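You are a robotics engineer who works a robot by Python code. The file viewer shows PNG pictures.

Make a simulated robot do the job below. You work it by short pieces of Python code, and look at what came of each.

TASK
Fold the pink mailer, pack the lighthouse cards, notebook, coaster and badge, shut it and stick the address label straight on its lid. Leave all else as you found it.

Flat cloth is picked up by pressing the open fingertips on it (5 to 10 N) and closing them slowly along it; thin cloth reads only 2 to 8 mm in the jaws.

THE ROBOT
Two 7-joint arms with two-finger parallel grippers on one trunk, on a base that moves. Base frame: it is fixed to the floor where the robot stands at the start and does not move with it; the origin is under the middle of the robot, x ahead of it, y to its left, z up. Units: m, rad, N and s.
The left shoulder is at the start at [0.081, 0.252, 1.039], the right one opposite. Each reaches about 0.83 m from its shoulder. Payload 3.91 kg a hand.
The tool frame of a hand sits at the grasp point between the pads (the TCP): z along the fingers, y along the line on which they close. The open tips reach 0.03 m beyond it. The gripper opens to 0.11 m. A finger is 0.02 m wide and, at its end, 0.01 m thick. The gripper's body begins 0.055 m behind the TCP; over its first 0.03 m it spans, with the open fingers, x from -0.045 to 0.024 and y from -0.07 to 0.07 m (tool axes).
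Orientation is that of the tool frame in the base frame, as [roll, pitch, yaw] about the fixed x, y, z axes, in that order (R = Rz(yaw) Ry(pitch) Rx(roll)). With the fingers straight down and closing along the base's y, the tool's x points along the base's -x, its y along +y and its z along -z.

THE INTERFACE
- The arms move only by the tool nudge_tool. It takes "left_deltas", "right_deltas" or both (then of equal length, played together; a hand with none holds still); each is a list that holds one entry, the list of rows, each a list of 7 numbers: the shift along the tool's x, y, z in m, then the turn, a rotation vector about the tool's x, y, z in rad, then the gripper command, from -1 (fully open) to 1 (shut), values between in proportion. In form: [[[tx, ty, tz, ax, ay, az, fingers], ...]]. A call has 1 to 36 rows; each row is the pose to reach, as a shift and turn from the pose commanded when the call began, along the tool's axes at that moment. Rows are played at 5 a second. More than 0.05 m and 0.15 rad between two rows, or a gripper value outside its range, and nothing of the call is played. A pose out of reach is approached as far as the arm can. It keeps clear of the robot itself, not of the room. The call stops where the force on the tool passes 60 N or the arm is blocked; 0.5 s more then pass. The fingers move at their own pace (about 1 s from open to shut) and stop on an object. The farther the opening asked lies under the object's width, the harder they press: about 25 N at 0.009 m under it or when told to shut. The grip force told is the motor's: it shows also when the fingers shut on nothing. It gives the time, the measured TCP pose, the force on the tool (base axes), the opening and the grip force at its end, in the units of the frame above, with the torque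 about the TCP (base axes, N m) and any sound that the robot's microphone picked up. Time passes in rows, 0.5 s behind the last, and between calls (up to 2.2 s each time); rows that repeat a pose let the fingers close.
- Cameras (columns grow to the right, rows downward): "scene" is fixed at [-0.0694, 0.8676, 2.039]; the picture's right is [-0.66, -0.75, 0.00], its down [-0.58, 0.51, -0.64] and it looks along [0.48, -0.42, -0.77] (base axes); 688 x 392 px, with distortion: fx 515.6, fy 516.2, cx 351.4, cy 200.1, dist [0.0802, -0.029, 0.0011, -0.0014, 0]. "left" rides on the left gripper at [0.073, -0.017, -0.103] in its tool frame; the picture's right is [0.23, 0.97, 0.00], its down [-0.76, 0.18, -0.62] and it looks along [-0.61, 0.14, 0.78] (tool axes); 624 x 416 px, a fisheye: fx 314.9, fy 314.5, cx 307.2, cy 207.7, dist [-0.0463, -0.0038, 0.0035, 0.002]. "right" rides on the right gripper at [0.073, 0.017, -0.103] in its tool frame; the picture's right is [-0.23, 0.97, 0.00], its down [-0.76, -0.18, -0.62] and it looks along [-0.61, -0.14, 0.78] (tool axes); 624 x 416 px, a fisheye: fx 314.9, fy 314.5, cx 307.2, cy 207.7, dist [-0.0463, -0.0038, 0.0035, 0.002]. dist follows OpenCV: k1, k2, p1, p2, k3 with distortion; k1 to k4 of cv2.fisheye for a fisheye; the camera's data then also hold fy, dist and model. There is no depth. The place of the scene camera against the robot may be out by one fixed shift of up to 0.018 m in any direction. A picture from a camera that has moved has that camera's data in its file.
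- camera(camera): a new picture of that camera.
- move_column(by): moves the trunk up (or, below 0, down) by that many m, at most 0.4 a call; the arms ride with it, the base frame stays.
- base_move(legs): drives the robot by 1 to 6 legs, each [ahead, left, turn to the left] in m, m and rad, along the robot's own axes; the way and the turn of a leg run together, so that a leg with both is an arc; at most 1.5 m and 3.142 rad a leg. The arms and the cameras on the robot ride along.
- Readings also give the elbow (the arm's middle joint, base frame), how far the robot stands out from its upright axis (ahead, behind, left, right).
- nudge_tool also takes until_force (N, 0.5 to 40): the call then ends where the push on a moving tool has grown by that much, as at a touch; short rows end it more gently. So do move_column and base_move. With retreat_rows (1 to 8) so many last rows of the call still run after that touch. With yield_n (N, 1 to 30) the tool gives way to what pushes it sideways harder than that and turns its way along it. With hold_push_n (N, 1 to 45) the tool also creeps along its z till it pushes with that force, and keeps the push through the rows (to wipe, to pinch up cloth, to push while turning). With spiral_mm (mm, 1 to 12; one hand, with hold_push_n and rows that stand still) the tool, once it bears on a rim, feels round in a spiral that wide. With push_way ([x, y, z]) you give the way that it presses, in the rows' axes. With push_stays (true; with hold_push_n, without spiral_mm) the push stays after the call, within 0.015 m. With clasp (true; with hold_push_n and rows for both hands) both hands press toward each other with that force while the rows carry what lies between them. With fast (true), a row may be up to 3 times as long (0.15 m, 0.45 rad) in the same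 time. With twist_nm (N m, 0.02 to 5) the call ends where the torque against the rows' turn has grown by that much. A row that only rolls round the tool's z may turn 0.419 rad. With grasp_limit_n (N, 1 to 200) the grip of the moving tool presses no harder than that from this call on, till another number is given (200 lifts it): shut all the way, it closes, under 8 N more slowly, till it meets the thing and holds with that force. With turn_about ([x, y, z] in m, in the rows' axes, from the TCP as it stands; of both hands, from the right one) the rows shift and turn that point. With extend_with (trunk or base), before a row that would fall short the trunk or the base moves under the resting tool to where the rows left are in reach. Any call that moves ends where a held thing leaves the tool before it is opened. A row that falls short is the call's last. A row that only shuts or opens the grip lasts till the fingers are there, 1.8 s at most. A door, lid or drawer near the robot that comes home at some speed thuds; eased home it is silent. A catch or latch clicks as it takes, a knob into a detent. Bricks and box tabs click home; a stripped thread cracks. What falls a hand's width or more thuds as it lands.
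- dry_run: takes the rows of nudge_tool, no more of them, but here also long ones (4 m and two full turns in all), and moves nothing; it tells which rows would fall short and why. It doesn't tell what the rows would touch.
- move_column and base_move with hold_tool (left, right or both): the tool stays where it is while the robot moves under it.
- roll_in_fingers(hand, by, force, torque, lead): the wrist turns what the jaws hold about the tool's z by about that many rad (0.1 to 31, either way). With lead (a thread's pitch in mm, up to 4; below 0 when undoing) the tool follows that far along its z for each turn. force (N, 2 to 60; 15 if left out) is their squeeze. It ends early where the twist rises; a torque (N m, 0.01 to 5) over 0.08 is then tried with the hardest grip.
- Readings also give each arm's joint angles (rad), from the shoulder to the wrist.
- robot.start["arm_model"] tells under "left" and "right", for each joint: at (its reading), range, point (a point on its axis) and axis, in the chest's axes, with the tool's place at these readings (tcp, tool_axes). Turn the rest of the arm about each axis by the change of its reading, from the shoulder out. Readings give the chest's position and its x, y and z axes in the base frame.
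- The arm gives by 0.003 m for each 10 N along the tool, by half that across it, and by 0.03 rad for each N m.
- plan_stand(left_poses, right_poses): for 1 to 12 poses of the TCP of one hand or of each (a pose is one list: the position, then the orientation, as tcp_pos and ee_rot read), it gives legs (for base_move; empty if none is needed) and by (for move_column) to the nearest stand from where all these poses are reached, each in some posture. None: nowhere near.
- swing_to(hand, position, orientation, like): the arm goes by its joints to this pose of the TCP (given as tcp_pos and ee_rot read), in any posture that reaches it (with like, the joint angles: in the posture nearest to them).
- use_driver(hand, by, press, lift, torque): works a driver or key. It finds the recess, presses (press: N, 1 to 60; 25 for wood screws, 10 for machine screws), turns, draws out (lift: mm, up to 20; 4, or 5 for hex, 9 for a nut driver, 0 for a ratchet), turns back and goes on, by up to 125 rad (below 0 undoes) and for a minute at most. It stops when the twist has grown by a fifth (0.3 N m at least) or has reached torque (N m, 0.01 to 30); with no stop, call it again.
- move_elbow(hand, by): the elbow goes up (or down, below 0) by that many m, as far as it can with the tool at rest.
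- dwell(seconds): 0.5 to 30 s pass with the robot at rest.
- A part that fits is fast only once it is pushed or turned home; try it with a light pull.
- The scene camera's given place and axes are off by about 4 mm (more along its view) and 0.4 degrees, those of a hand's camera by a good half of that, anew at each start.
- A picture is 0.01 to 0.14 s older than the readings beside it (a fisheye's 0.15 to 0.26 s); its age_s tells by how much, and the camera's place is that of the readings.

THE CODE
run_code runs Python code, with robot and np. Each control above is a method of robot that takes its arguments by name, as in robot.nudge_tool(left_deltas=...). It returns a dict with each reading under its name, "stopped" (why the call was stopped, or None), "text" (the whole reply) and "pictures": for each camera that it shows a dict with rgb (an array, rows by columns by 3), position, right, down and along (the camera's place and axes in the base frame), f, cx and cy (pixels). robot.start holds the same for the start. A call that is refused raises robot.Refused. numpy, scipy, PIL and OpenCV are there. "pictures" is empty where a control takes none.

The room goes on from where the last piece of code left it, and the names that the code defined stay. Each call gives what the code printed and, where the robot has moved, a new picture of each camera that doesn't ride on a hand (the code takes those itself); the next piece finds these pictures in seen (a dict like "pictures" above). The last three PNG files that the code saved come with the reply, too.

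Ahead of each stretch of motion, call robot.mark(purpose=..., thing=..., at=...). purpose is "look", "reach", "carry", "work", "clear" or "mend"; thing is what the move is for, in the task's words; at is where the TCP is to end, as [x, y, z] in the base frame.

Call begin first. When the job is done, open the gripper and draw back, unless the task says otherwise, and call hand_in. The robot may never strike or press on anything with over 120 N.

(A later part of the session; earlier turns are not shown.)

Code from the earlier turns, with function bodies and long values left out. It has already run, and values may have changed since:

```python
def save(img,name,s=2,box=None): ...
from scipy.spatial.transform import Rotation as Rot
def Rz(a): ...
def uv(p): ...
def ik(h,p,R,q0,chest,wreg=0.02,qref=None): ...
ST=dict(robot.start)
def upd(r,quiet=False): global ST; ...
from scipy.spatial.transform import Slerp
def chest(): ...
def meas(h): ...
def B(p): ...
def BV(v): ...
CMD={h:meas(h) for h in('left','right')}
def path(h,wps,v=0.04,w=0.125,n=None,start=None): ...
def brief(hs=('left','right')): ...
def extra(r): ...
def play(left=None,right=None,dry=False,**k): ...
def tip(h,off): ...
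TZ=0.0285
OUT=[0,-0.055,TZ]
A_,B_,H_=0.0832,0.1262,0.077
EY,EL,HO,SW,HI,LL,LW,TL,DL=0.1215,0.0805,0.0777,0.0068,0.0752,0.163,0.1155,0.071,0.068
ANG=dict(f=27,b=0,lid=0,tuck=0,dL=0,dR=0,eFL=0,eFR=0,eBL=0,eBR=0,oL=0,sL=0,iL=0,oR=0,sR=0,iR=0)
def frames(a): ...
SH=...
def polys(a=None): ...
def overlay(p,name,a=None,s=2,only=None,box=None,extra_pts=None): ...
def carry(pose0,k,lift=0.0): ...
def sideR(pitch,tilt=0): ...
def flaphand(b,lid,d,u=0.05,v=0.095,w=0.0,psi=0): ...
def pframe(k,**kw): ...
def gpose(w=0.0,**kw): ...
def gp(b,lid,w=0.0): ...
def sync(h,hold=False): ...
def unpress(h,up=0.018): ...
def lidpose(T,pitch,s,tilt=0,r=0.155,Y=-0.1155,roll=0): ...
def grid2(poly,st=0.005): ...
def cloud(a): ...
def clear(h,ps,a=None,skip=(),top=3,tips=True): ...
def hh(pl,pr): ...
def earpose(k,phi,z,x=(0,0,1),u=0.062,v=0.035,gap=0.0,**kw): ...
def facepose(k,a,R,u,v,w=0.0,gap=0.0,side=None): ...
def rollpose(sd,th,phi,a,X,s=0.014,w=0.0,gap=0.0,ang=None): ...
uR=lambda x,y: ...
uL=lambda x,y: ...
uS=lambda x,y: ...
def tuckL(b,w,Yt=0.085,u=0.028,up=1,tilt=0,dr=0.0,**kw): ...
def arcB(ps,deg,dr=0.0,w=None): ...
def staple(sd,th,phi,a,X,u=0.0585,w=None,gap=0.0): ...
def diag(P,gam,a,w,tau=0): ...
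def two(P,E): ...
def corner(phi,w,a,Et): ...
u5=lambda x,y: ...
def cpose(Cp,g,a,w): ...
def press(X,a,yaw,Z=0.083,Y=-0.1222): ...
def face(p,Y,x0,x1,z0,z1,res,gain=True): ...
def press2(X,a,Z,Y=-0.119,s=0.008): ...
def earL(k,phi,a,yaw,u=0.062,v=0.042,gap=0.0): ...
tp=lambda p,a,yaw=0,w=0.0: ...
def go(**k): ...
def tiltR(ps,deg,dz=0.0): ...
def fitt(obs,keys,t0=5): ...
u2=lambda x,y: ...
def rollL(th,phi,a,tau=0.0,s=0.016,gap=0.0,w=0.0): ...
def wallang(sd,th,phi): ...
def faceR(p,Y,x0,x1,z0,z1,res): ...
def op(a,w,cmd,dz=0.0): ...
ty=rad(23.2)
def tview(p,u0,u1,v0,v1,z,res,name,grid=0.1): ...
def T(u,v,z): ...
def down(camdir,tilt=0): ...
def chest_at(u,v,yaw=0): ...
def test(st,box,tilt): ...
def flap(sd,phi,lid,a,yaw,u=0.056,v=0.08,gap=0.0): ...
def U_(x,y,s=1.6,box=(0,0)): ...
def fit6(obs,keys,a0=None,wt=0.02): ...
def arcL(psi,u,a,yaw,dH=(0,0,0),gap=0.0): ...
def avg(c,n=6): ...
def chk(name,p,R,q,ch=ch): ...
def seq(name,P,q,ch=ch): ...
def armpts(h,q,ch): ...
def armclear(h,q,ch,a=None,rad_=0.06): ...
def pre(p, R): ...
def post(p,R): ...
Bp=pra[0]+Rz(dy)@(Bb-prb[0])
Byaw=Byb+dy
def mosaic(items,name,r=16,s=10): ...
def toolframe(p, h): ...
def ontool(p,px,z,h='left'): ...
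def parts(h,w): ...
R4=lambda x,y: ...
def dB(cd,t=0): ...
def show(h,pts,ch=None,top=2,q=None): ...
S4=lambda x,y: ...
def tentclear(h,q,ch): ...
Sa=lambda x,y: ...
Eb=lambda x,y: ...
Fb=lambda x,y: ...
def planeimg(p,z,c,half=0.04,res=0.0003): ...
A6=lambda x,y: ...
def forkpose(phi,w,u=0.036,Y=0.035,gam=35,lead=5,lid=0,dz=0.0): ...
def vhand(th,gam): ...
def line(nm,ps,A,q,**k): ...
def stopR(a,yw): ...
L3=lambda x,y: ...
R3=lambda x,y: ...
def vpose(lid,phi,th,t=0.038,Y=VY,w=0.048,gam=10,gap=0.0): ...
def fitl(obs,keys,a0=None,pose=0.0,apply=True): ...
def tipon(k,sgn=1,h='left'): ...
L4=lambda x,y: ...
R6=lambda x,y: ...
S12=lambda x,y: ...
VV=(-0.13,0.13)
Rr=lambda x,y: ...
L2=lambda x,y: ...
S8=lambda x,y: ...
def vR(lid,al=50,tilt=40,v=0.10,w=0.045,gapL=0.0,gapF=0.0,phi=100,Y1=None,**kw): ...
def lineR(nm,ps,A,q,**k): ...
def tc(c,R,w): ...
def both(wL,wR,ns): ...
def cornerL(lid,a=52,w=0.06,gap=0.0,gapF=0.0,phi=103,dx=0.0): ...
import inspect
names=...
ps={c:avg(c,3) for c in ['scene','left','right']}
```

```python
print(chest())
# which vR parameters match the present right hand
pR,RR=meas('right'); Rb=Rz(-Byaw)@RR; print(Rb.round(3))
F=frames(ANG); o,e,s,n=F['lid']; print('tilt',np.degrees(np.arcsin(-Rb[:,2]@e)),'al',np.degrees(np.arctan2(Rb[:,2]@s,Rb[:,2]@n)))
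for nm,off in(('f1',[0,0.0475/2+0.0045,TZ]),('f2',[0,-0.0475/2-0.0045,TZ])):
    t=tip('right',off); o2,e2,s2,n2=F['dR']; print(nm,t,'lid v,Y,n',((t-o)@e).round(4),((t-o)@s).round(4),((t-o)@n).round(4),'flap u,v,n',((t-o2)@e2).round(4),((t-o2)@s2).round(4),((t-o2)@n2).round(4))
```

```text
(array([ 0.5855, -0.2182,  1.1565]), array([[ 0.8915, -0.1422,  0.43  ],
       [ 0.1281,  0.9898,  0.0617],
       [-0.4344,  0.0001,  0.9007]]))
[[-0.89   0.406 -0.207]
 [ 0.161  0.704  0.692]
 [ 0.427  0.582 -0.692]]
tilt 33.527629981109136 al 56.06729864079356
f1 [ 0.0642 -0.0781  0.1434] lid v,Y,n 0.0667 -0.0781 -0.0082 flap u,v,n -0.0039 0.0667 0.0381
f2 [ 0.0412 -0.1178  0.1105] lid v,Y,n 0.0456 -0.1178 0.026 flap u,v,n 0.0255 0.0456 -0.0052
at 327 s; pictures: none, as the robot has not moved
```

```python
def ch_shift(ahead,left,dyaw=0):
    x,y,h=ST['robot x, y, heading']; c,Rc=chest(); o=np.array([x,y,0]); o2=o+Rz(h)@np.array([ahead,left,0])
    return o2+Rz(dyaw)@(c-o),Rz(dyaw)@Rc
seqL=[cornerL(l)[:2] for l in(23,34,45,52,60)]+[vpose(60,p,th,t=0.045,Y=0.02,w=0,gam=20) for p,th in((72,100),(103,100))]+[vpose(70,103,100,t=0.04,Y=0.02,w=0,gam=20)]
seqR=[vR(l,al,t,v,w=0.0475,gapL=0.004,phi=100)[:2] for l,al,t,v in((30,52,36,.078),(38,50,33,.088),(47,48,28,.094))]+[vR(l,al=12,tilt=t,v=0.08,w=0,Y1=-0.045)[:2] for l,t in((60,10),(72,5),(90,0))]
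for cand in((0,0,0),(-0.07,0,0),(-0.09,0,0),(-0.08,-0.04,0)):
    ch=ch_shift(*cand); print('---',cand)
    for h,seq in(('left',seqL),('right',seqR)):
        q=np.array(ST[h+'_joint angles']); q,e,el=ik(h,*meas(h),q,ch)
        for ps,A in seq:
            q,e,el=ik(h,ps[0],ps[1],q,ch); print(h[0],A['lid'],B(ps[0]).round(3),q.round(2),'ERR %.3f'%e if e>1e-3 else '',armclear(h,q,ch,A), clear(h,ps,A,top=2) if cand==(0,0,0) else '')
```

```text
--- (0, 0, 0)
l 23 [0.017 0.115 0.225] [ 1.54  0.5  -0.84  1.53 -1.06  1.8  -2.36]  forearm/lid 121 tip-/tuck 1 tip+/dL 1
l 34 [-0.009  0.115  0.21 ] [ 1.43  0.6  -0.79  1.72 -1.12  1.69 -2.46]  forearm/lid 125 tip-/tuck 1 tip-/lid 1
l 45 [-0.032  0.115  0.19 ] [ 1.31  0.7  -0.73  1.88 -1.18  1.58 -2.58]  forearm/lid 127 tip-/tuck 1 tip-/lid 1
l 52 [-0.045  0.114  0.175] [ 1.26  0.73 -0.73  1.92 -1.19  1.56 -2.6 ]  forearm/lid 126 tip+/dL 0 tip-/lid 1
l 60 [-0.058  0.113  0.156] [ 1.2   0.76 -0.73  1.96 -1.21  1.53 -2.63]  forearm/lid 125 tip+/dL 0 tip-/tuck 1
l 60 [-0.096  0.03   0.162] [ 1.44  0.63 -1.01  2.43 -1.75  1.65 -0.47]  forearm/lid 122 tip-/tuck -2 tip+/tuck 1
l 60 [-0.078  0.03   0.147] [ 1.42  0.61 -1.04  2.37 -1.8   1.62 -0.52]  forearm/lid 102 fin-/tuck -4 tip-/tuck -4
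l 70 [-0.082  0.03   0.123] [ 1.37  0.63 -1.07  2.37 -1.86  1.59 -0.55]  forearm/lid 103 fin-/tuck -7 tip-/tuck -5
r 30 [ 0.039 -0.119  0.163] [ 2.31  1.03 -2.05  2.46 -1.79  0.61 -0.45]  forearm/lid 105 tip-/dR 2 tip+/lid 4
r 38 [ 0.024 -0.118  0.164] [ 2.36  0.97 -2.1   2.48 -1.92  0.6  -0.4 ] ERR 0.011 forearm/lid 110 tip-/dR 1 tip+/lid 4
r 47 [ 0.01  -0.118  0.158] [ 2.41  0.9  -2.2   2.48 -2.06  0.54 -0.36] ERR 0.025 forearm/lid 115 tip-/dR 0 tip+/lid 5
r 60 [ 0.025 -0.055  0.148] [ 2.44  0.49 -2.14  2.05 -1.03  0.81 -1.37]  forearm/lid 153 tip-/lid -0 tip+/lid 1
r 72 [ 0.014 -0.055  0.133] [ 2.51  0.4  -2.22  2.13 -1.2   0.7  -1.2 ]  forearm/lid 155 tip-/lid -1 tip+/lid 1
r 90 [ 0.003 -0.055  0.108] [ 2.64  0.17 -2.36  2.23 -1.59  0.56 -0.75]  forearm/lid 155 tip-/lid -1 tip+/lid 1
--- (-0.07, 0, 0)
l 23 [0.017 0.115 0.225] [ 1.66  0.35 -0.87  1.12 -1.13  1.92 -2.55]  forearm/tuck 114 
l 34 [-0.009  0.115  0.21 ] [ 1.55  0.48 -0.82  1.38 -1.16  1.79 -2.62]  forearm/lid 121 
l 45 [-0.032  0.115  0.19 ] [ 1.43  0.58 -0.77  1.57 -1.21  1.67 -2.72]  forearm/lid 125 
l 52 [-0.045  0.114  0.175] [ 1.38  0.61 -0.77  1.62 -1.21  1.65 -2.73]  forearm/lid 125 
l 60 [-0.058  0.113  0.156] [ 1.33  0.64 -0.77  1.66 -1.22  1.62 -2.75]  forearm/lid 125 
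l 60 [-0.096  0.03   0.162] [ 1.51  0.63 -1.03  2.2  -1.71  1.6  -0.67]  forearm/lid 128 
l 60 [-0.078  0.03   0.147] [ 1.5   0.6  -1.06  2.13 -1.75  1.58 -0.71]  forearm/lid 107 
l 70 [-0.082  0.03   0.123] [ 1.45  0.61 -1.08  2.13 -1.8   1.54 -0.73]  forearm/lid 107 
r 30 [ 0.039 -0.119  0.163] [ 2.41  0.9  -2.17  2.21 -1.47  0.49 -0.76]  forearm/lid 105 
r 38 [ 0.024 -0.118  0.164] [ 2.46  0.87 -2.22  2.29 -1.7   0.47 -0.6 ]  forearm/lid 111 
r 47 [ 0.01  -0.118  0.158] [ 2.44  0.86 -2.22  2.34 -1.94  0.47 -0.48]  forearm/lid 118 
r 60 [ 0.025 -0.055  0.148] [ 2.36  0.45 -2.08  1.78 -0.95  0.95 -1.56]  forearm/lid 153 
r 72 [ 0.014 -0.055  0.133] [ 2.41  0.41 -2.15  1.88 -1.09  0.84 -1.44]  forearm/lid 155 
r 90 [ 0.003 -0.055  0.108] [ 2.53  0.25 -2.31  2.   -1.4   0.67 -1.11]  forearm/lid 155 
--- (-0.09, 0, 0)
l 23 [0.017 0.115 0.225] [ 1.71  0.3  -0.88  0.97 -1.16  1.95 -2.63]  forearm/tuck 109 
l 34 [-0.009  0.115  0.21 ] [ 1.59  0.43 -0.83  1.26 -1.18  1.82 -2.67]  forearm/lid 120 
l 45 [-0.032  0.115  0.19 ] [ 1.47  0.54 -0.78  1.47 -1.22  1.7  -2.77]  forearm/lid 125 
l 52 [-0.045  0.114  0.175] [ 1.42  0.58 -0.78  1.52 -1.22  1.68 -2.77]  forearm/lid 125 
l 60 [-0.058  0.113  0.156] [ 1.37  0.61 -0.78  1.57 -1.23  1.65 -2.79]  forearm/lid 124 
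l 60 [-0.096  0.03   0.162] [ 1.53  0.62 -1.04  2.13 -1.7   1.59 -0.72]  forearm/lid 129 
l 60 [-0.078  0.03   0.147] [ 1.52  0.58 -1.06  2.06 -1.74  1.57 -0.77]  forearm/lid 108 
l 70 [-0.082  0.03   0.123] [ 1.48  0.6  -1.09  2.06 -1.78  1.53 -0.79]  forearm/tuck 108 
r 30 [ 0.039 -0.119  0.163] [ 2.4   0.87 -2.17  2.14 -1.37  0.49 -0.86]  forearm/lid 105 
r 38 [ 0.024 -0.118  0.164] [ 2.47  0.84 -2.23  2.21 -1.59  0.44 -0.7 ]  forearm/lid 111 
r 47 [ 0.01  -0.118  0.158] [ 2.47  0.82 -2.25  2.27 -1.84  0.42 -0.57]  forearm/lid 118 
r 60 [ 0.025 -0.055  0.148] [ 2.33  0.44 -2.06  1.7  -0.93  0.99 -1.61]  forearm/lid 153 
r 72 [ 0.014 -0.055  0.133] [ 2.39  0.4  -2.14  1.8  -1.07  0.87 -1.5 ]  forearm/lid 155 
r 90 [ 0.003 -0.055  0.108] [ 2.5   0.26 -2.3   1.93 -1.36  0.7  -1.19]  forearm/lid 155 
--- (-0.08, -0.04, 0)
l 23 [0.017 0.115 0.225] [ 1.68  0.4  -0.88  1.06 -1.12  1.98 -2.63]  forearm/tuck 105 
l 34 [-0.009  0.115  0.21 ] [ 1.57  0.53 -0.82  1.32 -1.13  1.85 -2.69]  forearm/lid 118 
l 45 [-0.032  0.115  0.19 ] [ 1.44  0.64 -0.76  1.51 -1.17  1.72 -2.8 ]  forearm/lid 124 
l 52 [-0.045  0.114  0.175] [ 1.39  0.67 -0.76  1.56 -1.17  1.7  -2.81]  forearm/lid 124 
l 60 [-0.058  0.113  0.156] [ 1.34  0.71 -0.76  1.6  -1.18  1.67 -2.84]  forearm/lid 124 
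l 60 [-0.096  0.03   0.162] [ 1.51  0.75 -1.01  2.2  -1.65  1.57 -0.77]  forearm/tuck 130 
l 60 [-0.078  0.03   0.147] [ 1.5   0.71 -1.03  2.13 -1.69  1.55 -0.81]  forearm/lid 109 
l 70 [-0.082  0.03   0.123] [ 1.45  0.73 -1.06  2.13 -1.74  1.51 -0.83]  forearm/tuck 109 
r 30 [ 0.039 -0.119  0.163] [ 2.37  0.77 -2.12  2.16 -1.55  0.48 -0.6 ]  forearm/lid 105 
r 38 [ 0.024 -0.118  0.164] [ 2.41  0.74 -2.15  2.23 -1.79  0.47 -0.44]  forearm/lid 111 
r 47 [ 0.01  -0.118  0.158] [ 2.39  0.72 -2.14  2.28 -2.01  0.5  -0.33]  forearm/lid 117 
r 60 [ 0.025 -0.055  0.148] [ 2.31  0.35 -2.03  1.68 -0.95  0.97 -1.53]  forearm/lid 153 
r 72 [ 0.014 -0.055  0.133] [ 2.37  0.3  -2.1   1.77 -1.08  0.86 -1.41]  forearm/lid 155 
r 90 [ 0.003 -0.055  0.108] [ 2.48  0.15 -2.25  1.89 -1.35  0.71 -1.11]  forearm/lid 155
at 327 s; pictures: none, as the robot has not moved
```

```python
robot.mark(purpose='work',thing='pink mailer lid',at=list(map(float,meas('right')[0])))
old={h:meas(h) for h in('left','right')}
r=upd(robot.base_move(legs=[[-0.065,0,0]],hold_tool='both'),True); extra(r); print(r['stopped'],ST['robot x, y, heading'])
for h in old: print(h,(BV(meas(h)[0]-old[h][0])*1000).round(1),np.degrees(Rot.from_matrix(old[h][1].T@meas(h)[1]).magnitude())); sync(h)
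brief()
ps={c:avg(c,3) for c in ['scene','left','right']}
overlay(ps['scene'],'s.png',s=4,box=(280,40,520,240))
overlay(ps['left'],'l.png',s=1.6); overlay(ps['right'],'r.png',s=1.6)
```

```text
>> stops so far: 1, the hardest at 67 N
None [0.4819, -0.2339, 0.145]
left [ 1.9  0.5 -1. ] 0.0
right [ 0.9  0.8 -0.8] 0.18118515678170105
left tcpB [-0.0105  0.1319  0.1267] zB [ 0.176 -0.747 -0.641] F_B [ 0.3  0.4 -1. ] T_B [-0.02 -0.03  0.01] w 0.0001 gf 19.6 q [ 1.3   0.62 -0.78  1.58 -1.35  1.47 -2.68] elb z 0.9823 err mm [0. 0. 0.]
right tcpB [ 0.0595 -0.1169  0.1459] zB [-0.208  0.689 -0.694] F_B [ 0.5 -0.2  0.9] T_B [0.02 0.01 0.04] w 0.0477 gf 0.9 q [ 2.16  0.98 -1.99  2.12 -1.31  0.51 -1.4 ] elb z 1.1704 err mm [0. 0. 0.]
at 329 s; pictures: scene, s.png, l.png, r.png
```

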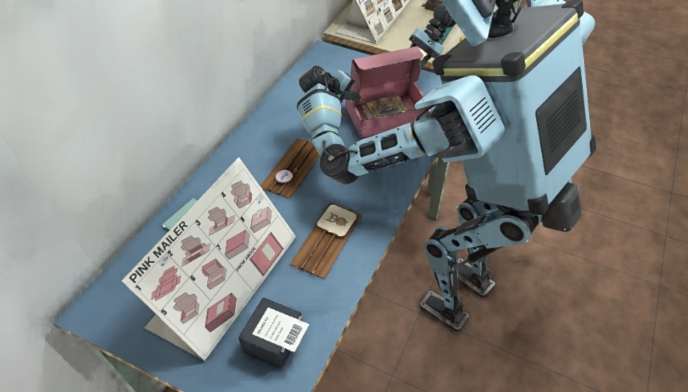

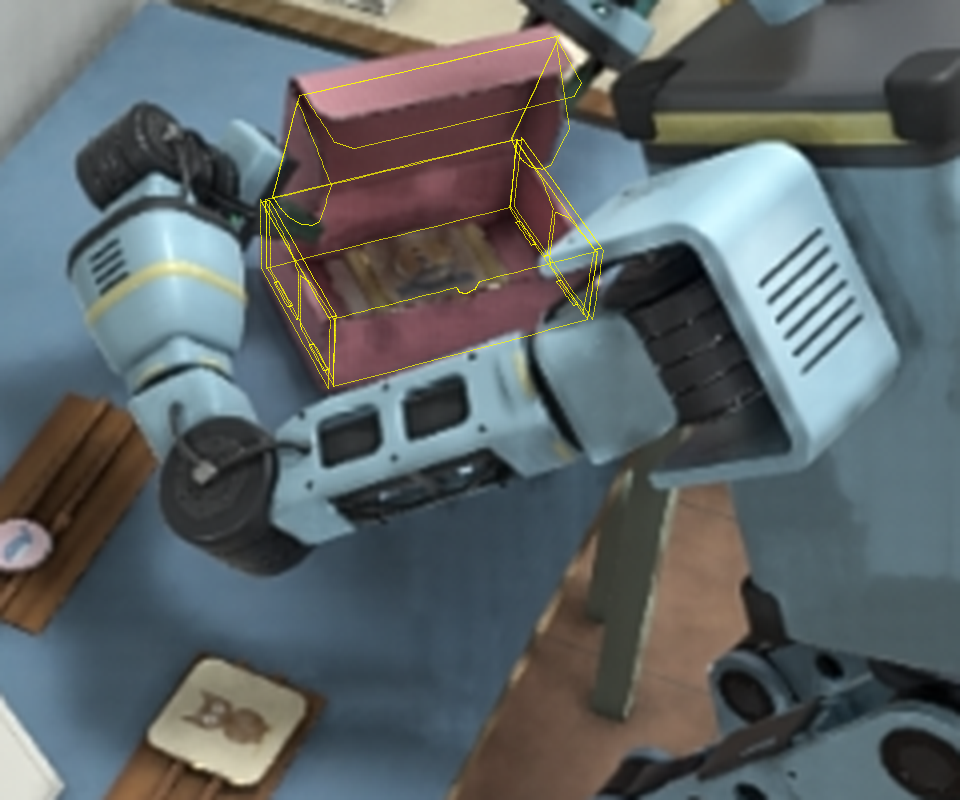

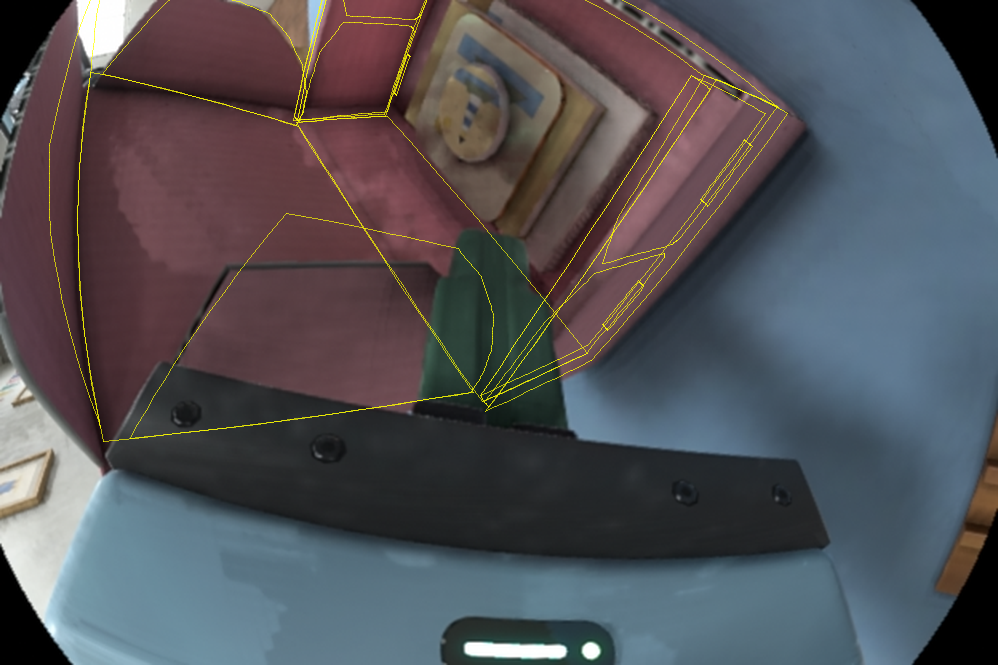

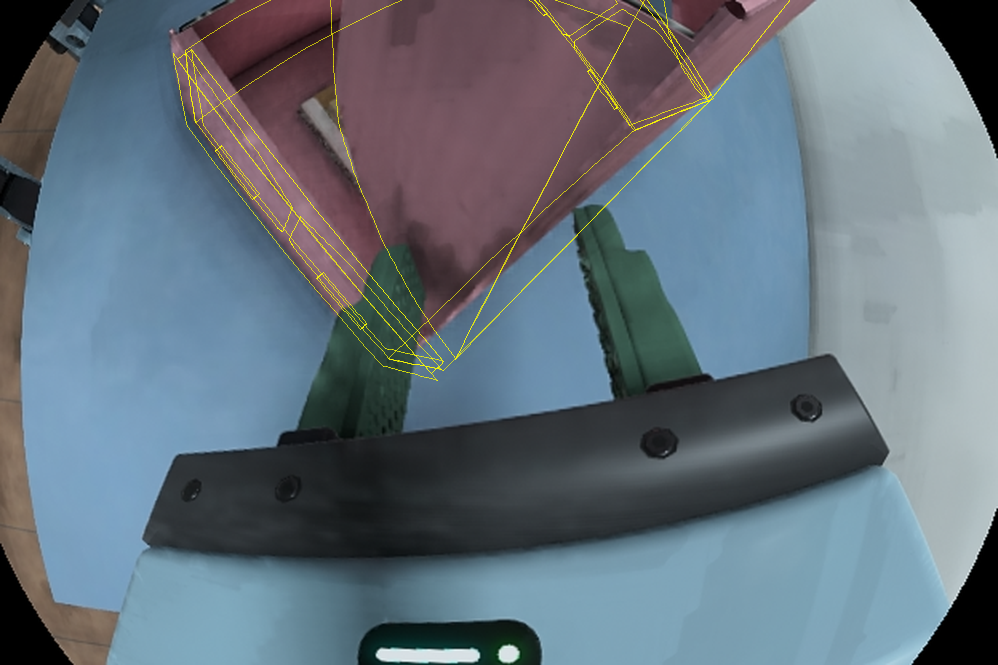

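```python
def bright(p,g=1.0):
    im=p['rgb'].astype(float); return np.clip(255*(im/255)**g*1.15,0,255).astype(np.uint8)
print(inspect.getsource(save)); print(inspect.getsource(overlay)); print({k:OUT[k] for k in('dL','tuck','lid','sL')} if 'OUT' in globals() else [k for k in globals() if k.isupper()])
save(bright(ps['left'],0.7),'l.png',s=2.5,box=(0,0,560,320))
save(bright(ps['right'],0.8),'r.png',s=2.5,box=(60,0,560,300))
save(bright(ps['scene'],0.8),'s.png',s=8,box=(335,35,455,150))
```

```text
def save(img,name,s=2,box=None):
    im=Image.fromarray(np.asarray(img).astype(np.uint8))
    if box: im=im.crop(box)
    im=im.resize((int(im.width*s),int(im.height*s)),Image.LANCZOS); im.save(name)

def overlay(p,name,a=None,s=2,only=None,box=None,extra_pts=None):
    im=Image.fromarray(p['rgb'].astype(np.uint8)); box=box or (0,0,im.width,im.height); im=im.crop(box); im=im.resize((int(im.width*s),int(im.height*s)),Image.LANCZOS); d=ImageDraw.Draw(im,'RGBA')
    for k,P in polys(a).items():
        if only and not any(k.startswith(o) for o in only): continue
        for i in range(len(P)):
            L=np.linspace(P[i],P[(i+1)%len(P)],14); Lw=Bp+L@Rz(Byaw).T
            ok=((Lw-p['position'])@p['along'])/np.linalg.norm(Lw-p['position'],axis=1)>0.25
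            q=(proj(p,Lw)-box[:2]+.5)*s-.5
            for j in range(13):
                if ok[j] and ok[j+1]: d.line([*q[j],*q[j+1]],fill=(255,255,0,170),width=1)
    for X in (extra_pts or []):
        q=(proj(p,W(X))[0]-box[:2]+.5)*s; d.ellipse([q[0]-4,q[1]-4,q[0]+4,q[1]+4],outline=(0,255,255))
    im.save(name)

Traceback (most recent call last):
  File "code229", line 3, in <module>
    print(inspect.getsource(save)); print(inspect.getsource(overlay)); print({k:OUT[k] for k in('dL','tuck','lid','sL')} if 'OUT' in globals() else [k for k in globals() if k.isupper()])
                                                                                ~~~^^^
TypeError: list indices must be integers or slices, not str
at 329 s; pictures: none, as the robot has not moved
```

```python
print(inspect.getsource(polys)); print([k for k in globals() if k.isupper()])
save(bright(ps['left'],0.7),'l.png',s=2.5,box=(0,0,560,320))
save(bright(ps['right'],0.8),'r.png',s=2.5,box=(60,0,560,300))
save(bright(ps['scene'],0.8),'s.png',s=8,box=(335,35,455,150))
```

```text
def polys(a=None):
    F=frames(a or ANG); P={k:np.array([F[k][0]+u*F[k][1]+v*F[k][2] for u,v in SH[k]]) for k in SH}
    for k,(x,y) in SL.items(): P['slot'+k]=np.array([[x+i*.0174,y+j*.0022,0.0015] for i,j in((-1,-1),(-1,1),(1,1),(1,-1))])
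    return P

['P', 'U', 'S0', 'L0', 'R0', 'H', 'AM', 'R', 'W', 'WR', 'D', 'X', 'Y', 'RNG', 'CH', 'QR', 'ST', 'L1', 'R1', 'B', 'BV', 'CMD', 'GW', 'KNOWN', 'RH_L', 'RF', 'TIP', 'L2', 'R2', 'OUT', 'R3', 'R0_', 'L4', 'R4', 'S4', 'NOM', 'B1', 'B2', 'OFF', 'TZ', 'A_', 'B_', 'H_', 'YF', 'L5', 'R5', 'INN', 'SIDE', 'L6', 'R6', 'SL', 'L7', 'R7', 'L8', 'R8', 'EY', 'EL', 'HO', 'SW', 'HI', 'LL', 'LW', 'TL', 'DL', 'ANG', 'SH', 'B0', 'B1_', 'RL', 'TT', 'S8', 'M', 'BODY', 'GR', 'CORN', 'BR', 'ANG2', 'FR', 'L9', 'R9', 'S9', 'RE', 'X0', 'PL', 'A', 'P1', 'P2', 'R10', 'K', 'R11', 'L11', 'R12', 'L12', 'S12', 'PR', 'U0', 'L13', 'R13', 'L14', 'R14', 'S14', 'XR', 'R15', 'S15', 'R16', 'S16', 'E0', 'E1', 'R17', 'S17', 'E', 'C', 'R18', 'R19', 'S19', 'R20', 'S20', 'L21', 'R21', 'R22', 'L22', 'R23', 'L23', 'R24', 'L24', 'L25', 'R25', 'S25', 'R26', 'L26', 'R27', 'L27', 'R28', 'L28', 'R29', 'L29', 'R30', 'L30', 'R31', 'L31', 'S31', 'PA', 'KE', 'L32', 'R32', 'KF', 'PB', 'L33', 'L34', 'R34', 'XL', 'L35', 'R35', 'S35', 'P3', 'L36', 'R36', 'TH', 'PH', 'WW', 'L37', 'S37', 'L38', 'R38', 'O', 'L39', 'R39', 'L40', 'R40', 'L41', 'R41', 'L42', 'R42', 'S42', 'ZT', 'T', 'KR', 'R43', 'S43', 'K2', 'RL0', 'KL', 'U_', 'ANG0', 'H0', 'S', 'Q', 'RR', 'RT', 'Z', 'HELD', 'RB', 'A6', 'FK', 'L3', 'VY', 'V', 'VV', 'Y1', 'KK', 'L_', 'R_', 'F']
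at 329 s; pictures: l.png, r.png, s.png
```

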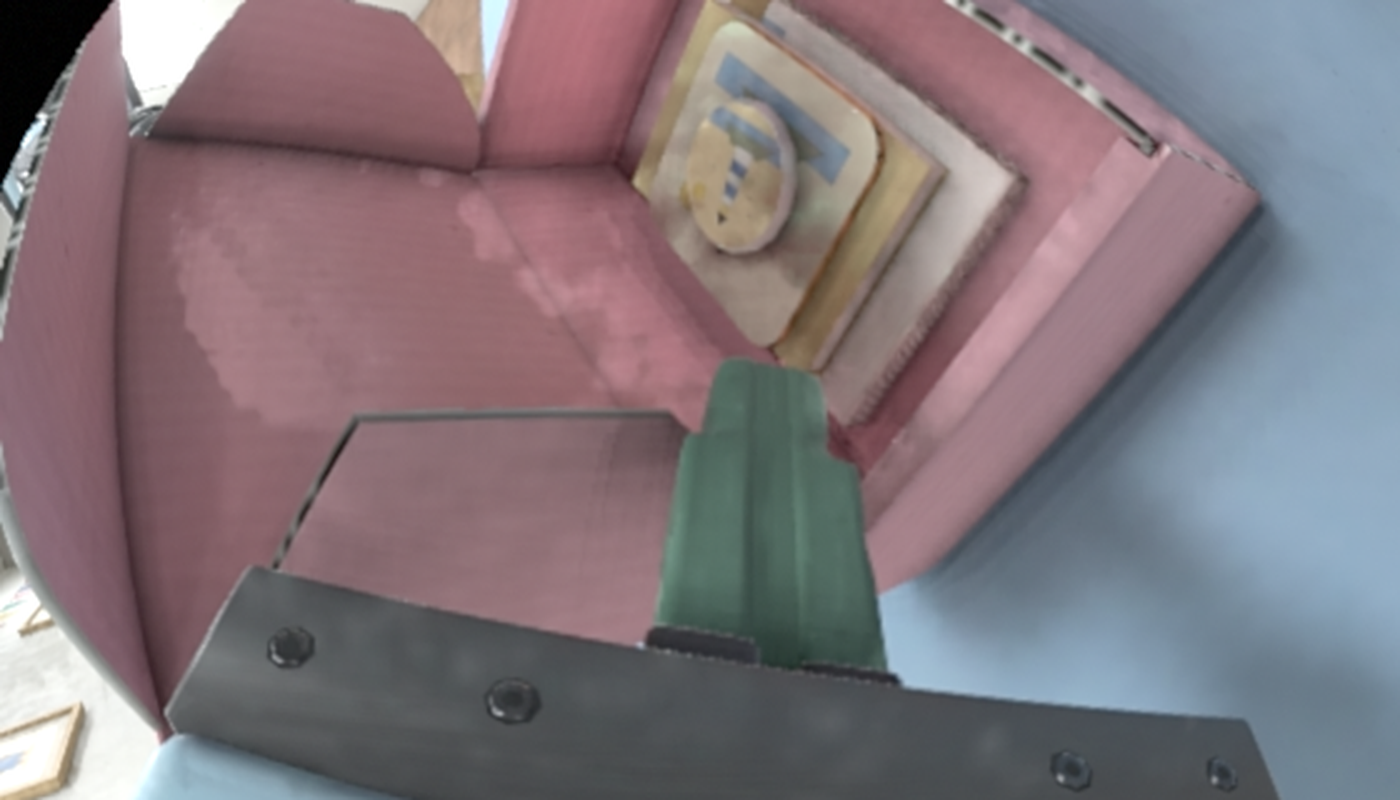

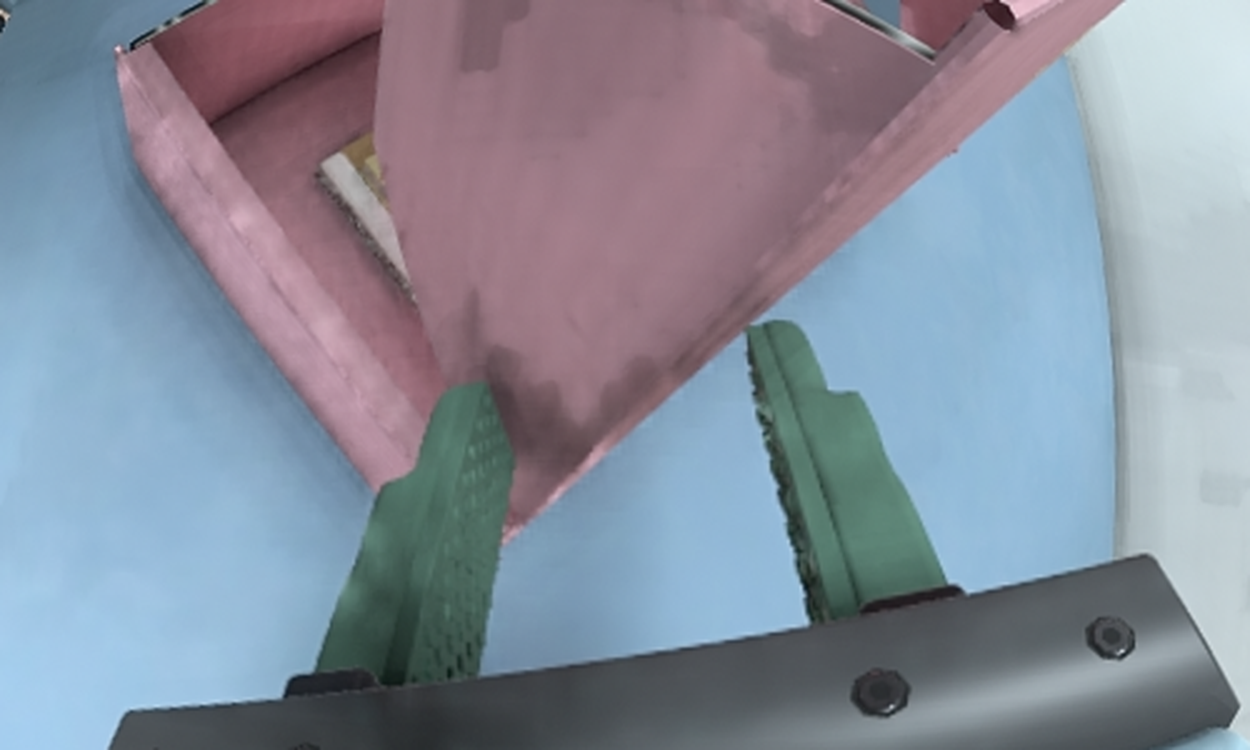

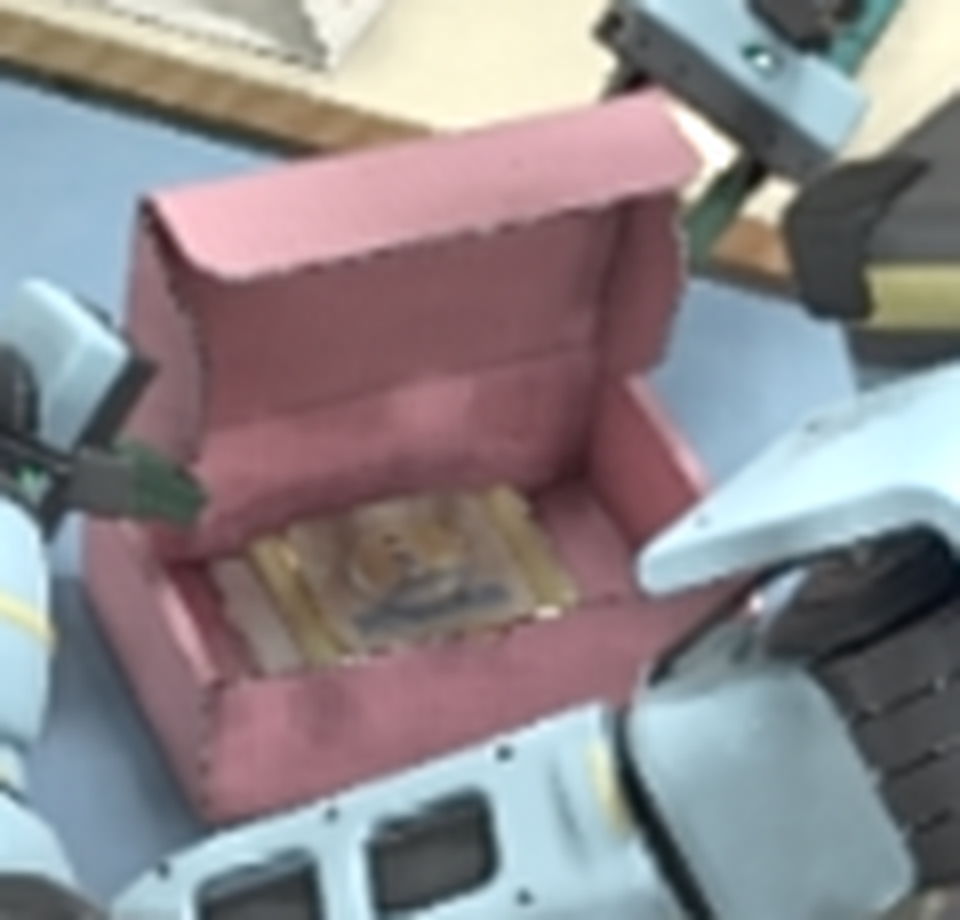

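```python
print({k:np.round(SH[k],4).tolist() for k in('dL','tuck','lid','sL','f','oL','iL')},HO,SW,HI,EY,VV)
pl,pr,pS=ps['left'],ps['right'],ps['scene']
l=lambda x,y:U_(x,y,2.5,(0,0)); r_=lambda x,y:U_(x,y,2.5,(60,0)); s_=lambda x,y:U_(x,y,8,(335,35))
obs=[(pl,l(1170,147),'oL',HO,-A_,-0.001),(pl,l(1261,198),'oL',0,-A_,-0.001),(pl,l(1100,398),'oL',0,(-A_,A_),-0.001),(pl,l(960,545),'oL',0,(-A_,A_),-0.001),
(pl,l(1020,45),'f',H_,(-.12,.12)),(pl,l(472,173),'lid',0,-LW),(pl,l(132,140),'lid',LL,-LW),(pl,l(115,380),'lid',LL,(-LW,LW)),(pl,l(150,680),'lid',LL,(-LW,LW)),
(pl,l(570,325),'lid',0,(-LW,LW)),(pl,l(357,417),'dL',DL,0.135),(pl,l(560,412),'dL',DL,(0.05,0.14)),(pl,l(300,2),'dR',DL,(0.05,0.14)),
(pl,l(45,115),'tuck',TL,(-.1,.1)),(pl,l(12,260),'tuck',TL,(-.1,.1)),
(pr,r_(120,48),'oR',HO,-A_,-0.001),(pr,r_(250,335),'oR',0,(-A_,A_),-0.001),(pr,r_(370,483),'oR',0,(-A_,A_),-0.001),(pr,r_(170,25),'f',H_,(-.12,.12)),
(pS,s_(150,198),'lid',LL,LW),(pS,s_(660,92),'lid',LL,-LW),(pS,s_(420,242),'tuck',TL,(-.1,.1)),(pS,s_(205,820),'oL',0,-A_)]
fitl(obs,['lid','dL','dR','tuck'],pose=0.01)
print(uv(Bp),np.degrees(Byaw-ty))
overlay(ps['scene'],'s.png',s=8,box=(335,35,455,150))
overlay(ps['left'],'l.png',s=1.6); overlay(ps['right'],'r.png',s=1.6); brief()
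```

```text
{'dL': [[0.0, 0.002], [0.012, 0.004], [0.027, 0.012], [0.045, 0.029], [0.06, 0.052], [0.068, 0.072], [0.068, 0.132], [0.0, 0.155]], 'tuck': [[0.0, -0.1115], [0.059, -0.108], [0.071, -0.096], [0.071, 0.096], [0.059, 0.108], [0.0, 0.1115]], 'lid': [[0.0, -0.1155], [0.163, -0.1155], [0.163, 0.1155], [0.0, 0.1155]], 'sL': [[0.0, -0.0805], [0.0068, -0.0805], [0.0068, 0.0805], [0.0, 0.0805]], 'f': [[0.0, -0.1215], [0.077, -0.1215], [0.077, -0.0105], [0.07, -0.007], [0.0675, 0.0], [0.07, 0.007], [0.077, 0.0105], [0.077, 0.1215], [0.0, 0.1215]], 'oL': [[0.0, -0.084], [0.0777, -0.084], [0.0777, 0.084], [0.0, 0.084]], 'iL': [[0.0, -0.0805], [0.0752, -0.0775], [0.0752, 0.0775], [0.0, 0.0805]]} 0.0777 0.0068 0.0752 0.1215 (-0.13, 0.13)
pose [-6.95  4.86 -2.04] {'lid': 17.4, 'dL': 98.8, 'dR': 106.7, 'tuck': 70.1} res [-2.8  0.2 -0.5 -1.3 -3.2 -1.9  1.1 -0.1  2.6 -1.7 -3.2 -2.8 -2.5 -3.1 -1.1 -0.7  1.5  0.   2.3 -1.9  2.5 -1.2  4.4  2.4  0.8 -1.3  0.6  0.9  0.3  1.3 -0.3
  0.6]
[ 0.2294 -0.5065] -45.53293230300277
left tcpB [-0.0081  0.1268  0.1267] zB [ 0.202 -0.74  -0.641] F_B [ 0.3  0.4 -1. ] T_B [-0.02 -0.03  0.01] w 0.0001 gf 19.6 q [ 1.3   0.62 -0.78  1.58 -1.35  1.47 -2.68] elb z 0.9823 err mm [0. 0. 0.]
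right tcpB [ 0.0707 -0.1193  0.1459] zB [-0.232  0.682 -0.694] F_B [ 0.5 -0.2  0.9] T_B [0.02 0.01 0.04] w 0.0477 gf 0.9 q [ 2.16  0.98 -1.99  2.12 -1.31  0.51 -1.4 ] elb z 1.1704 err mm [0. 0. 0.]
at 329 s; pictures: s.png, l.png, r.png
```

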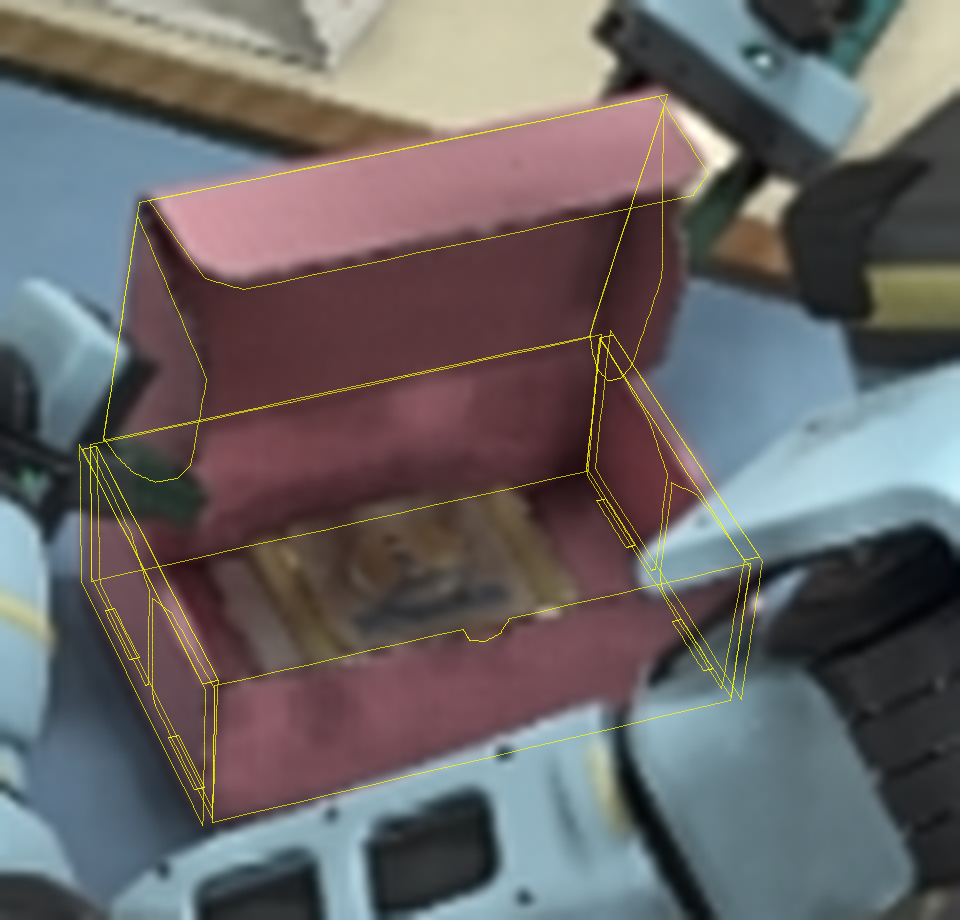

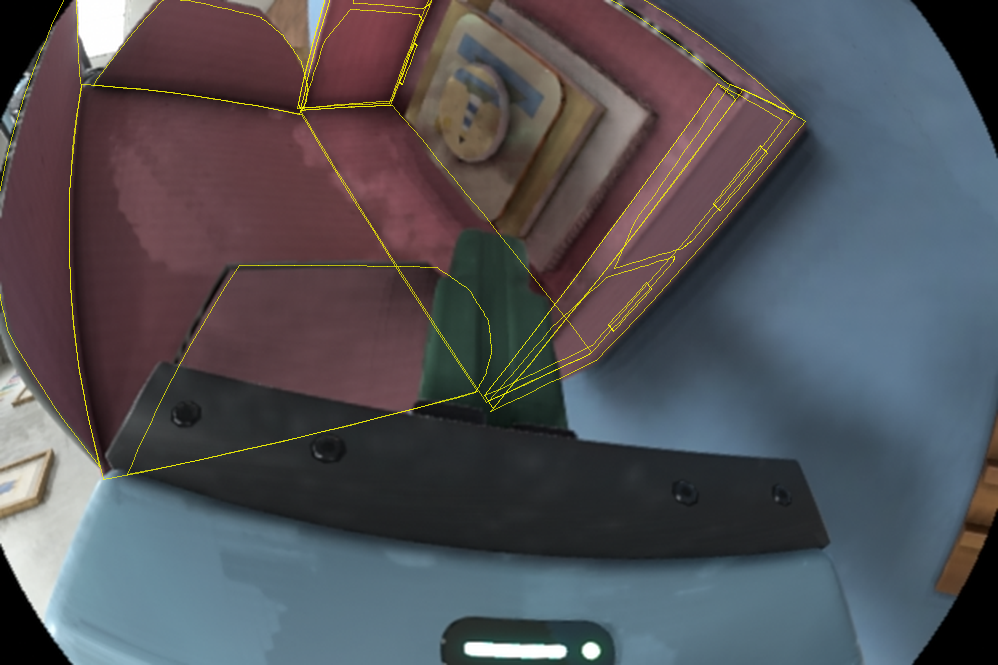

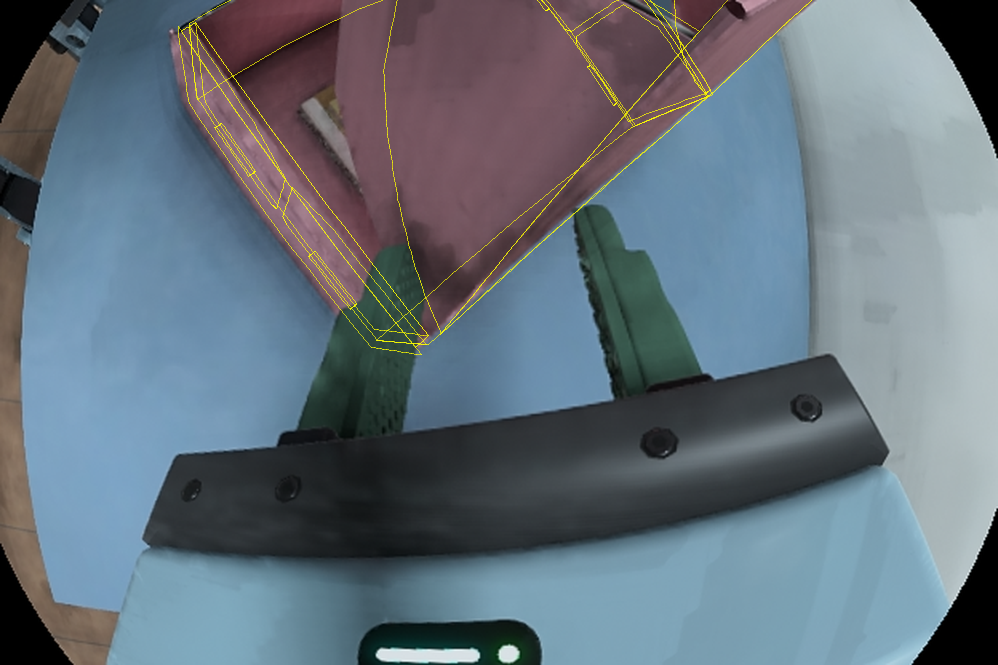

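```python
fitl([(pr,U_(336,60),'dR',DL,(0.07,0.135)),(pr,U_(335,90),'dR',DL,(0.07,0.135))],['dR'])
lid0=ANG['lid']
c0,A0,info=cornerL(lid0,gap=0.005,gapF=0.001,phi=100); print(info)
off=lambda ps,d,w=None:(ps[0]+Rz(Byaw)@np.array(d,float),ps[1],ps[2] if w is None else w)
p0,R0c=CMD['left']
Rm=Slerp([0,1],Rot.from_matrix([R0c,c0[1]]))(0.3).as_matrix()
w1=(p0+Rz(Byaw)@np.array([0.004,0.045,0.03]),Rm,0.02)
w2=off(c0,[0,0.05,0.002])
rowsL=path('left',[w1,w2,c0],v=0.028,w=0.1)
Af=dict(ANG,dL=80); q=np.array(ST['left_joint angles'])
for p_ in rowsL: q=line('',p_,Af,q)
```

```text
pose [-0. -0.  0.] {'dR': 93.4} res [-0.1  0.1]
(np.float64(0.0768), np.float64(0.03), np.float64(0.135))
 [-0.009  0.154  0.139] tip-/dL -3 fin-/dL 5 tip+/dL 11 forearm/dL 127 [ 1.37  0.61 -0.79  1.46 -1.3   1.59 -2.73] 
 [-0.005  0.171  0.155] tip-/dL 8 fin-/dL 19 tip+/dL 27 forearm/dL 146 [ 1.45  0.58 -0.8   1.34 -1.26  1.7  -2.74] 
 [0.004 0.174 0.176] tip-/dL 11 fin-/dL 23 tip+/dL 31 forearm/tuck 151 [ 1.53  0.52 -0.83  1.22 -1.23  1.8  -2.73] 
 [0.016 0.175 0.203] tip-/dL 13 tip-/lid 24 fin-/dL 28 forearm/tuck 149 [ 1.63  0.44 -0.85  1.07 -1.2   1.92 -2.71] 
 [0.026 0.173 0.227] tip-/lid 14 tip-/dL 15 tip-/tuck 18 forearm/tuck 148 [ 1.77  0.39 -1.01  0.9  -1.07  1.98 -2.73] 
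 [0.032 0.168 0.238] tip-/lid 13 tip-/tuck 16 tip-/dL 17 forearm/tuck 146 [ 1.94  0.34 -1.38  0.75 -0.79  1.98 -2.83] 
 [0.033 0.15  0.238] tip-/tuck 8 tip-/lid 8 tip-/dL 15 forearm/tuck 138 [ 1.93  0.35 -1.37  0.82 -0.78  1.93 -2.78] 
 [0.032 0.118 0.236] tip+/dL -4 tip-/lid 5 tip-/tuck 5 forearm/lid 122 [ 1.91  0.37 -1.37  0.97 -0.77  1.84 -2.7 ]
at 329 s; pictures: none, as the robot has not moved
```

```python
play(left=rowsL,dry=True)
robot.mark(purpose='reach',thing='pink mailer lid and left dust flap',at=list(map(float,c0[0])))
go(left=rowsL+[rowsL[-1]])
ANG['dL']=100
ps={c:avg(c,3) for c in ['scene','left','right']}
overlay(ps['scene'],'s.png',s=8,box=(325,25,455,150))
overlay(ps['left'],'l.png',s=1.6); overlay(ps['right'],'r.png',s=1.6); brief()
```

```text
8 rows: every row is in reach
  >> left joints allow a turn about the tool's z of: [0.349, -6.109]
  >> stops so far: 1, the hardest at 67 N
t 331.0 stopped None
left tcpB [0.0291 0.1195 0.2393] zB [-0.262 -0.787 -0.559] F_B [-0.3  1.4  0.4] T_B [ 0.07 -0.04 -0.02] w 0.0595 gf 0.5 q [ 1.86  0.37 -1.23  0.98 -0.86  1.89 -2.64] elb z 1.1092 err mm [-2.9  1.8  3.3]
left tcpB [0.0291 0.1195 0.2393] zB [-0.262 -0.787 -0.559] F_B [-0.3  1.4  0.4] T_B [ 0.07 -0.04 -0.02] w 0.0595 gf 0.5 q [ 1.86  0.37 -1.23  0.98 -0.86  1.89 -2.64] elb z 1.1092 err mm [-2.9  1.8  3.3]
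right tcpB [ 0.0706 -0.1198  0.1459] zB [-0.233  0.68  -0.695] F_B [ 0.4 -2.1 -0.4] T_B [-0.07  0.03  0.03] w 0.0477 gf 0.6 q [ 2.17  0.98 -1.99  2.12 -1.31  0.52 -1.4 ] elb z 1.1704 err mm [-0.1 -0.5  0. ]
at 331 s; pictures: scene, s.png, l.png, r.png
```

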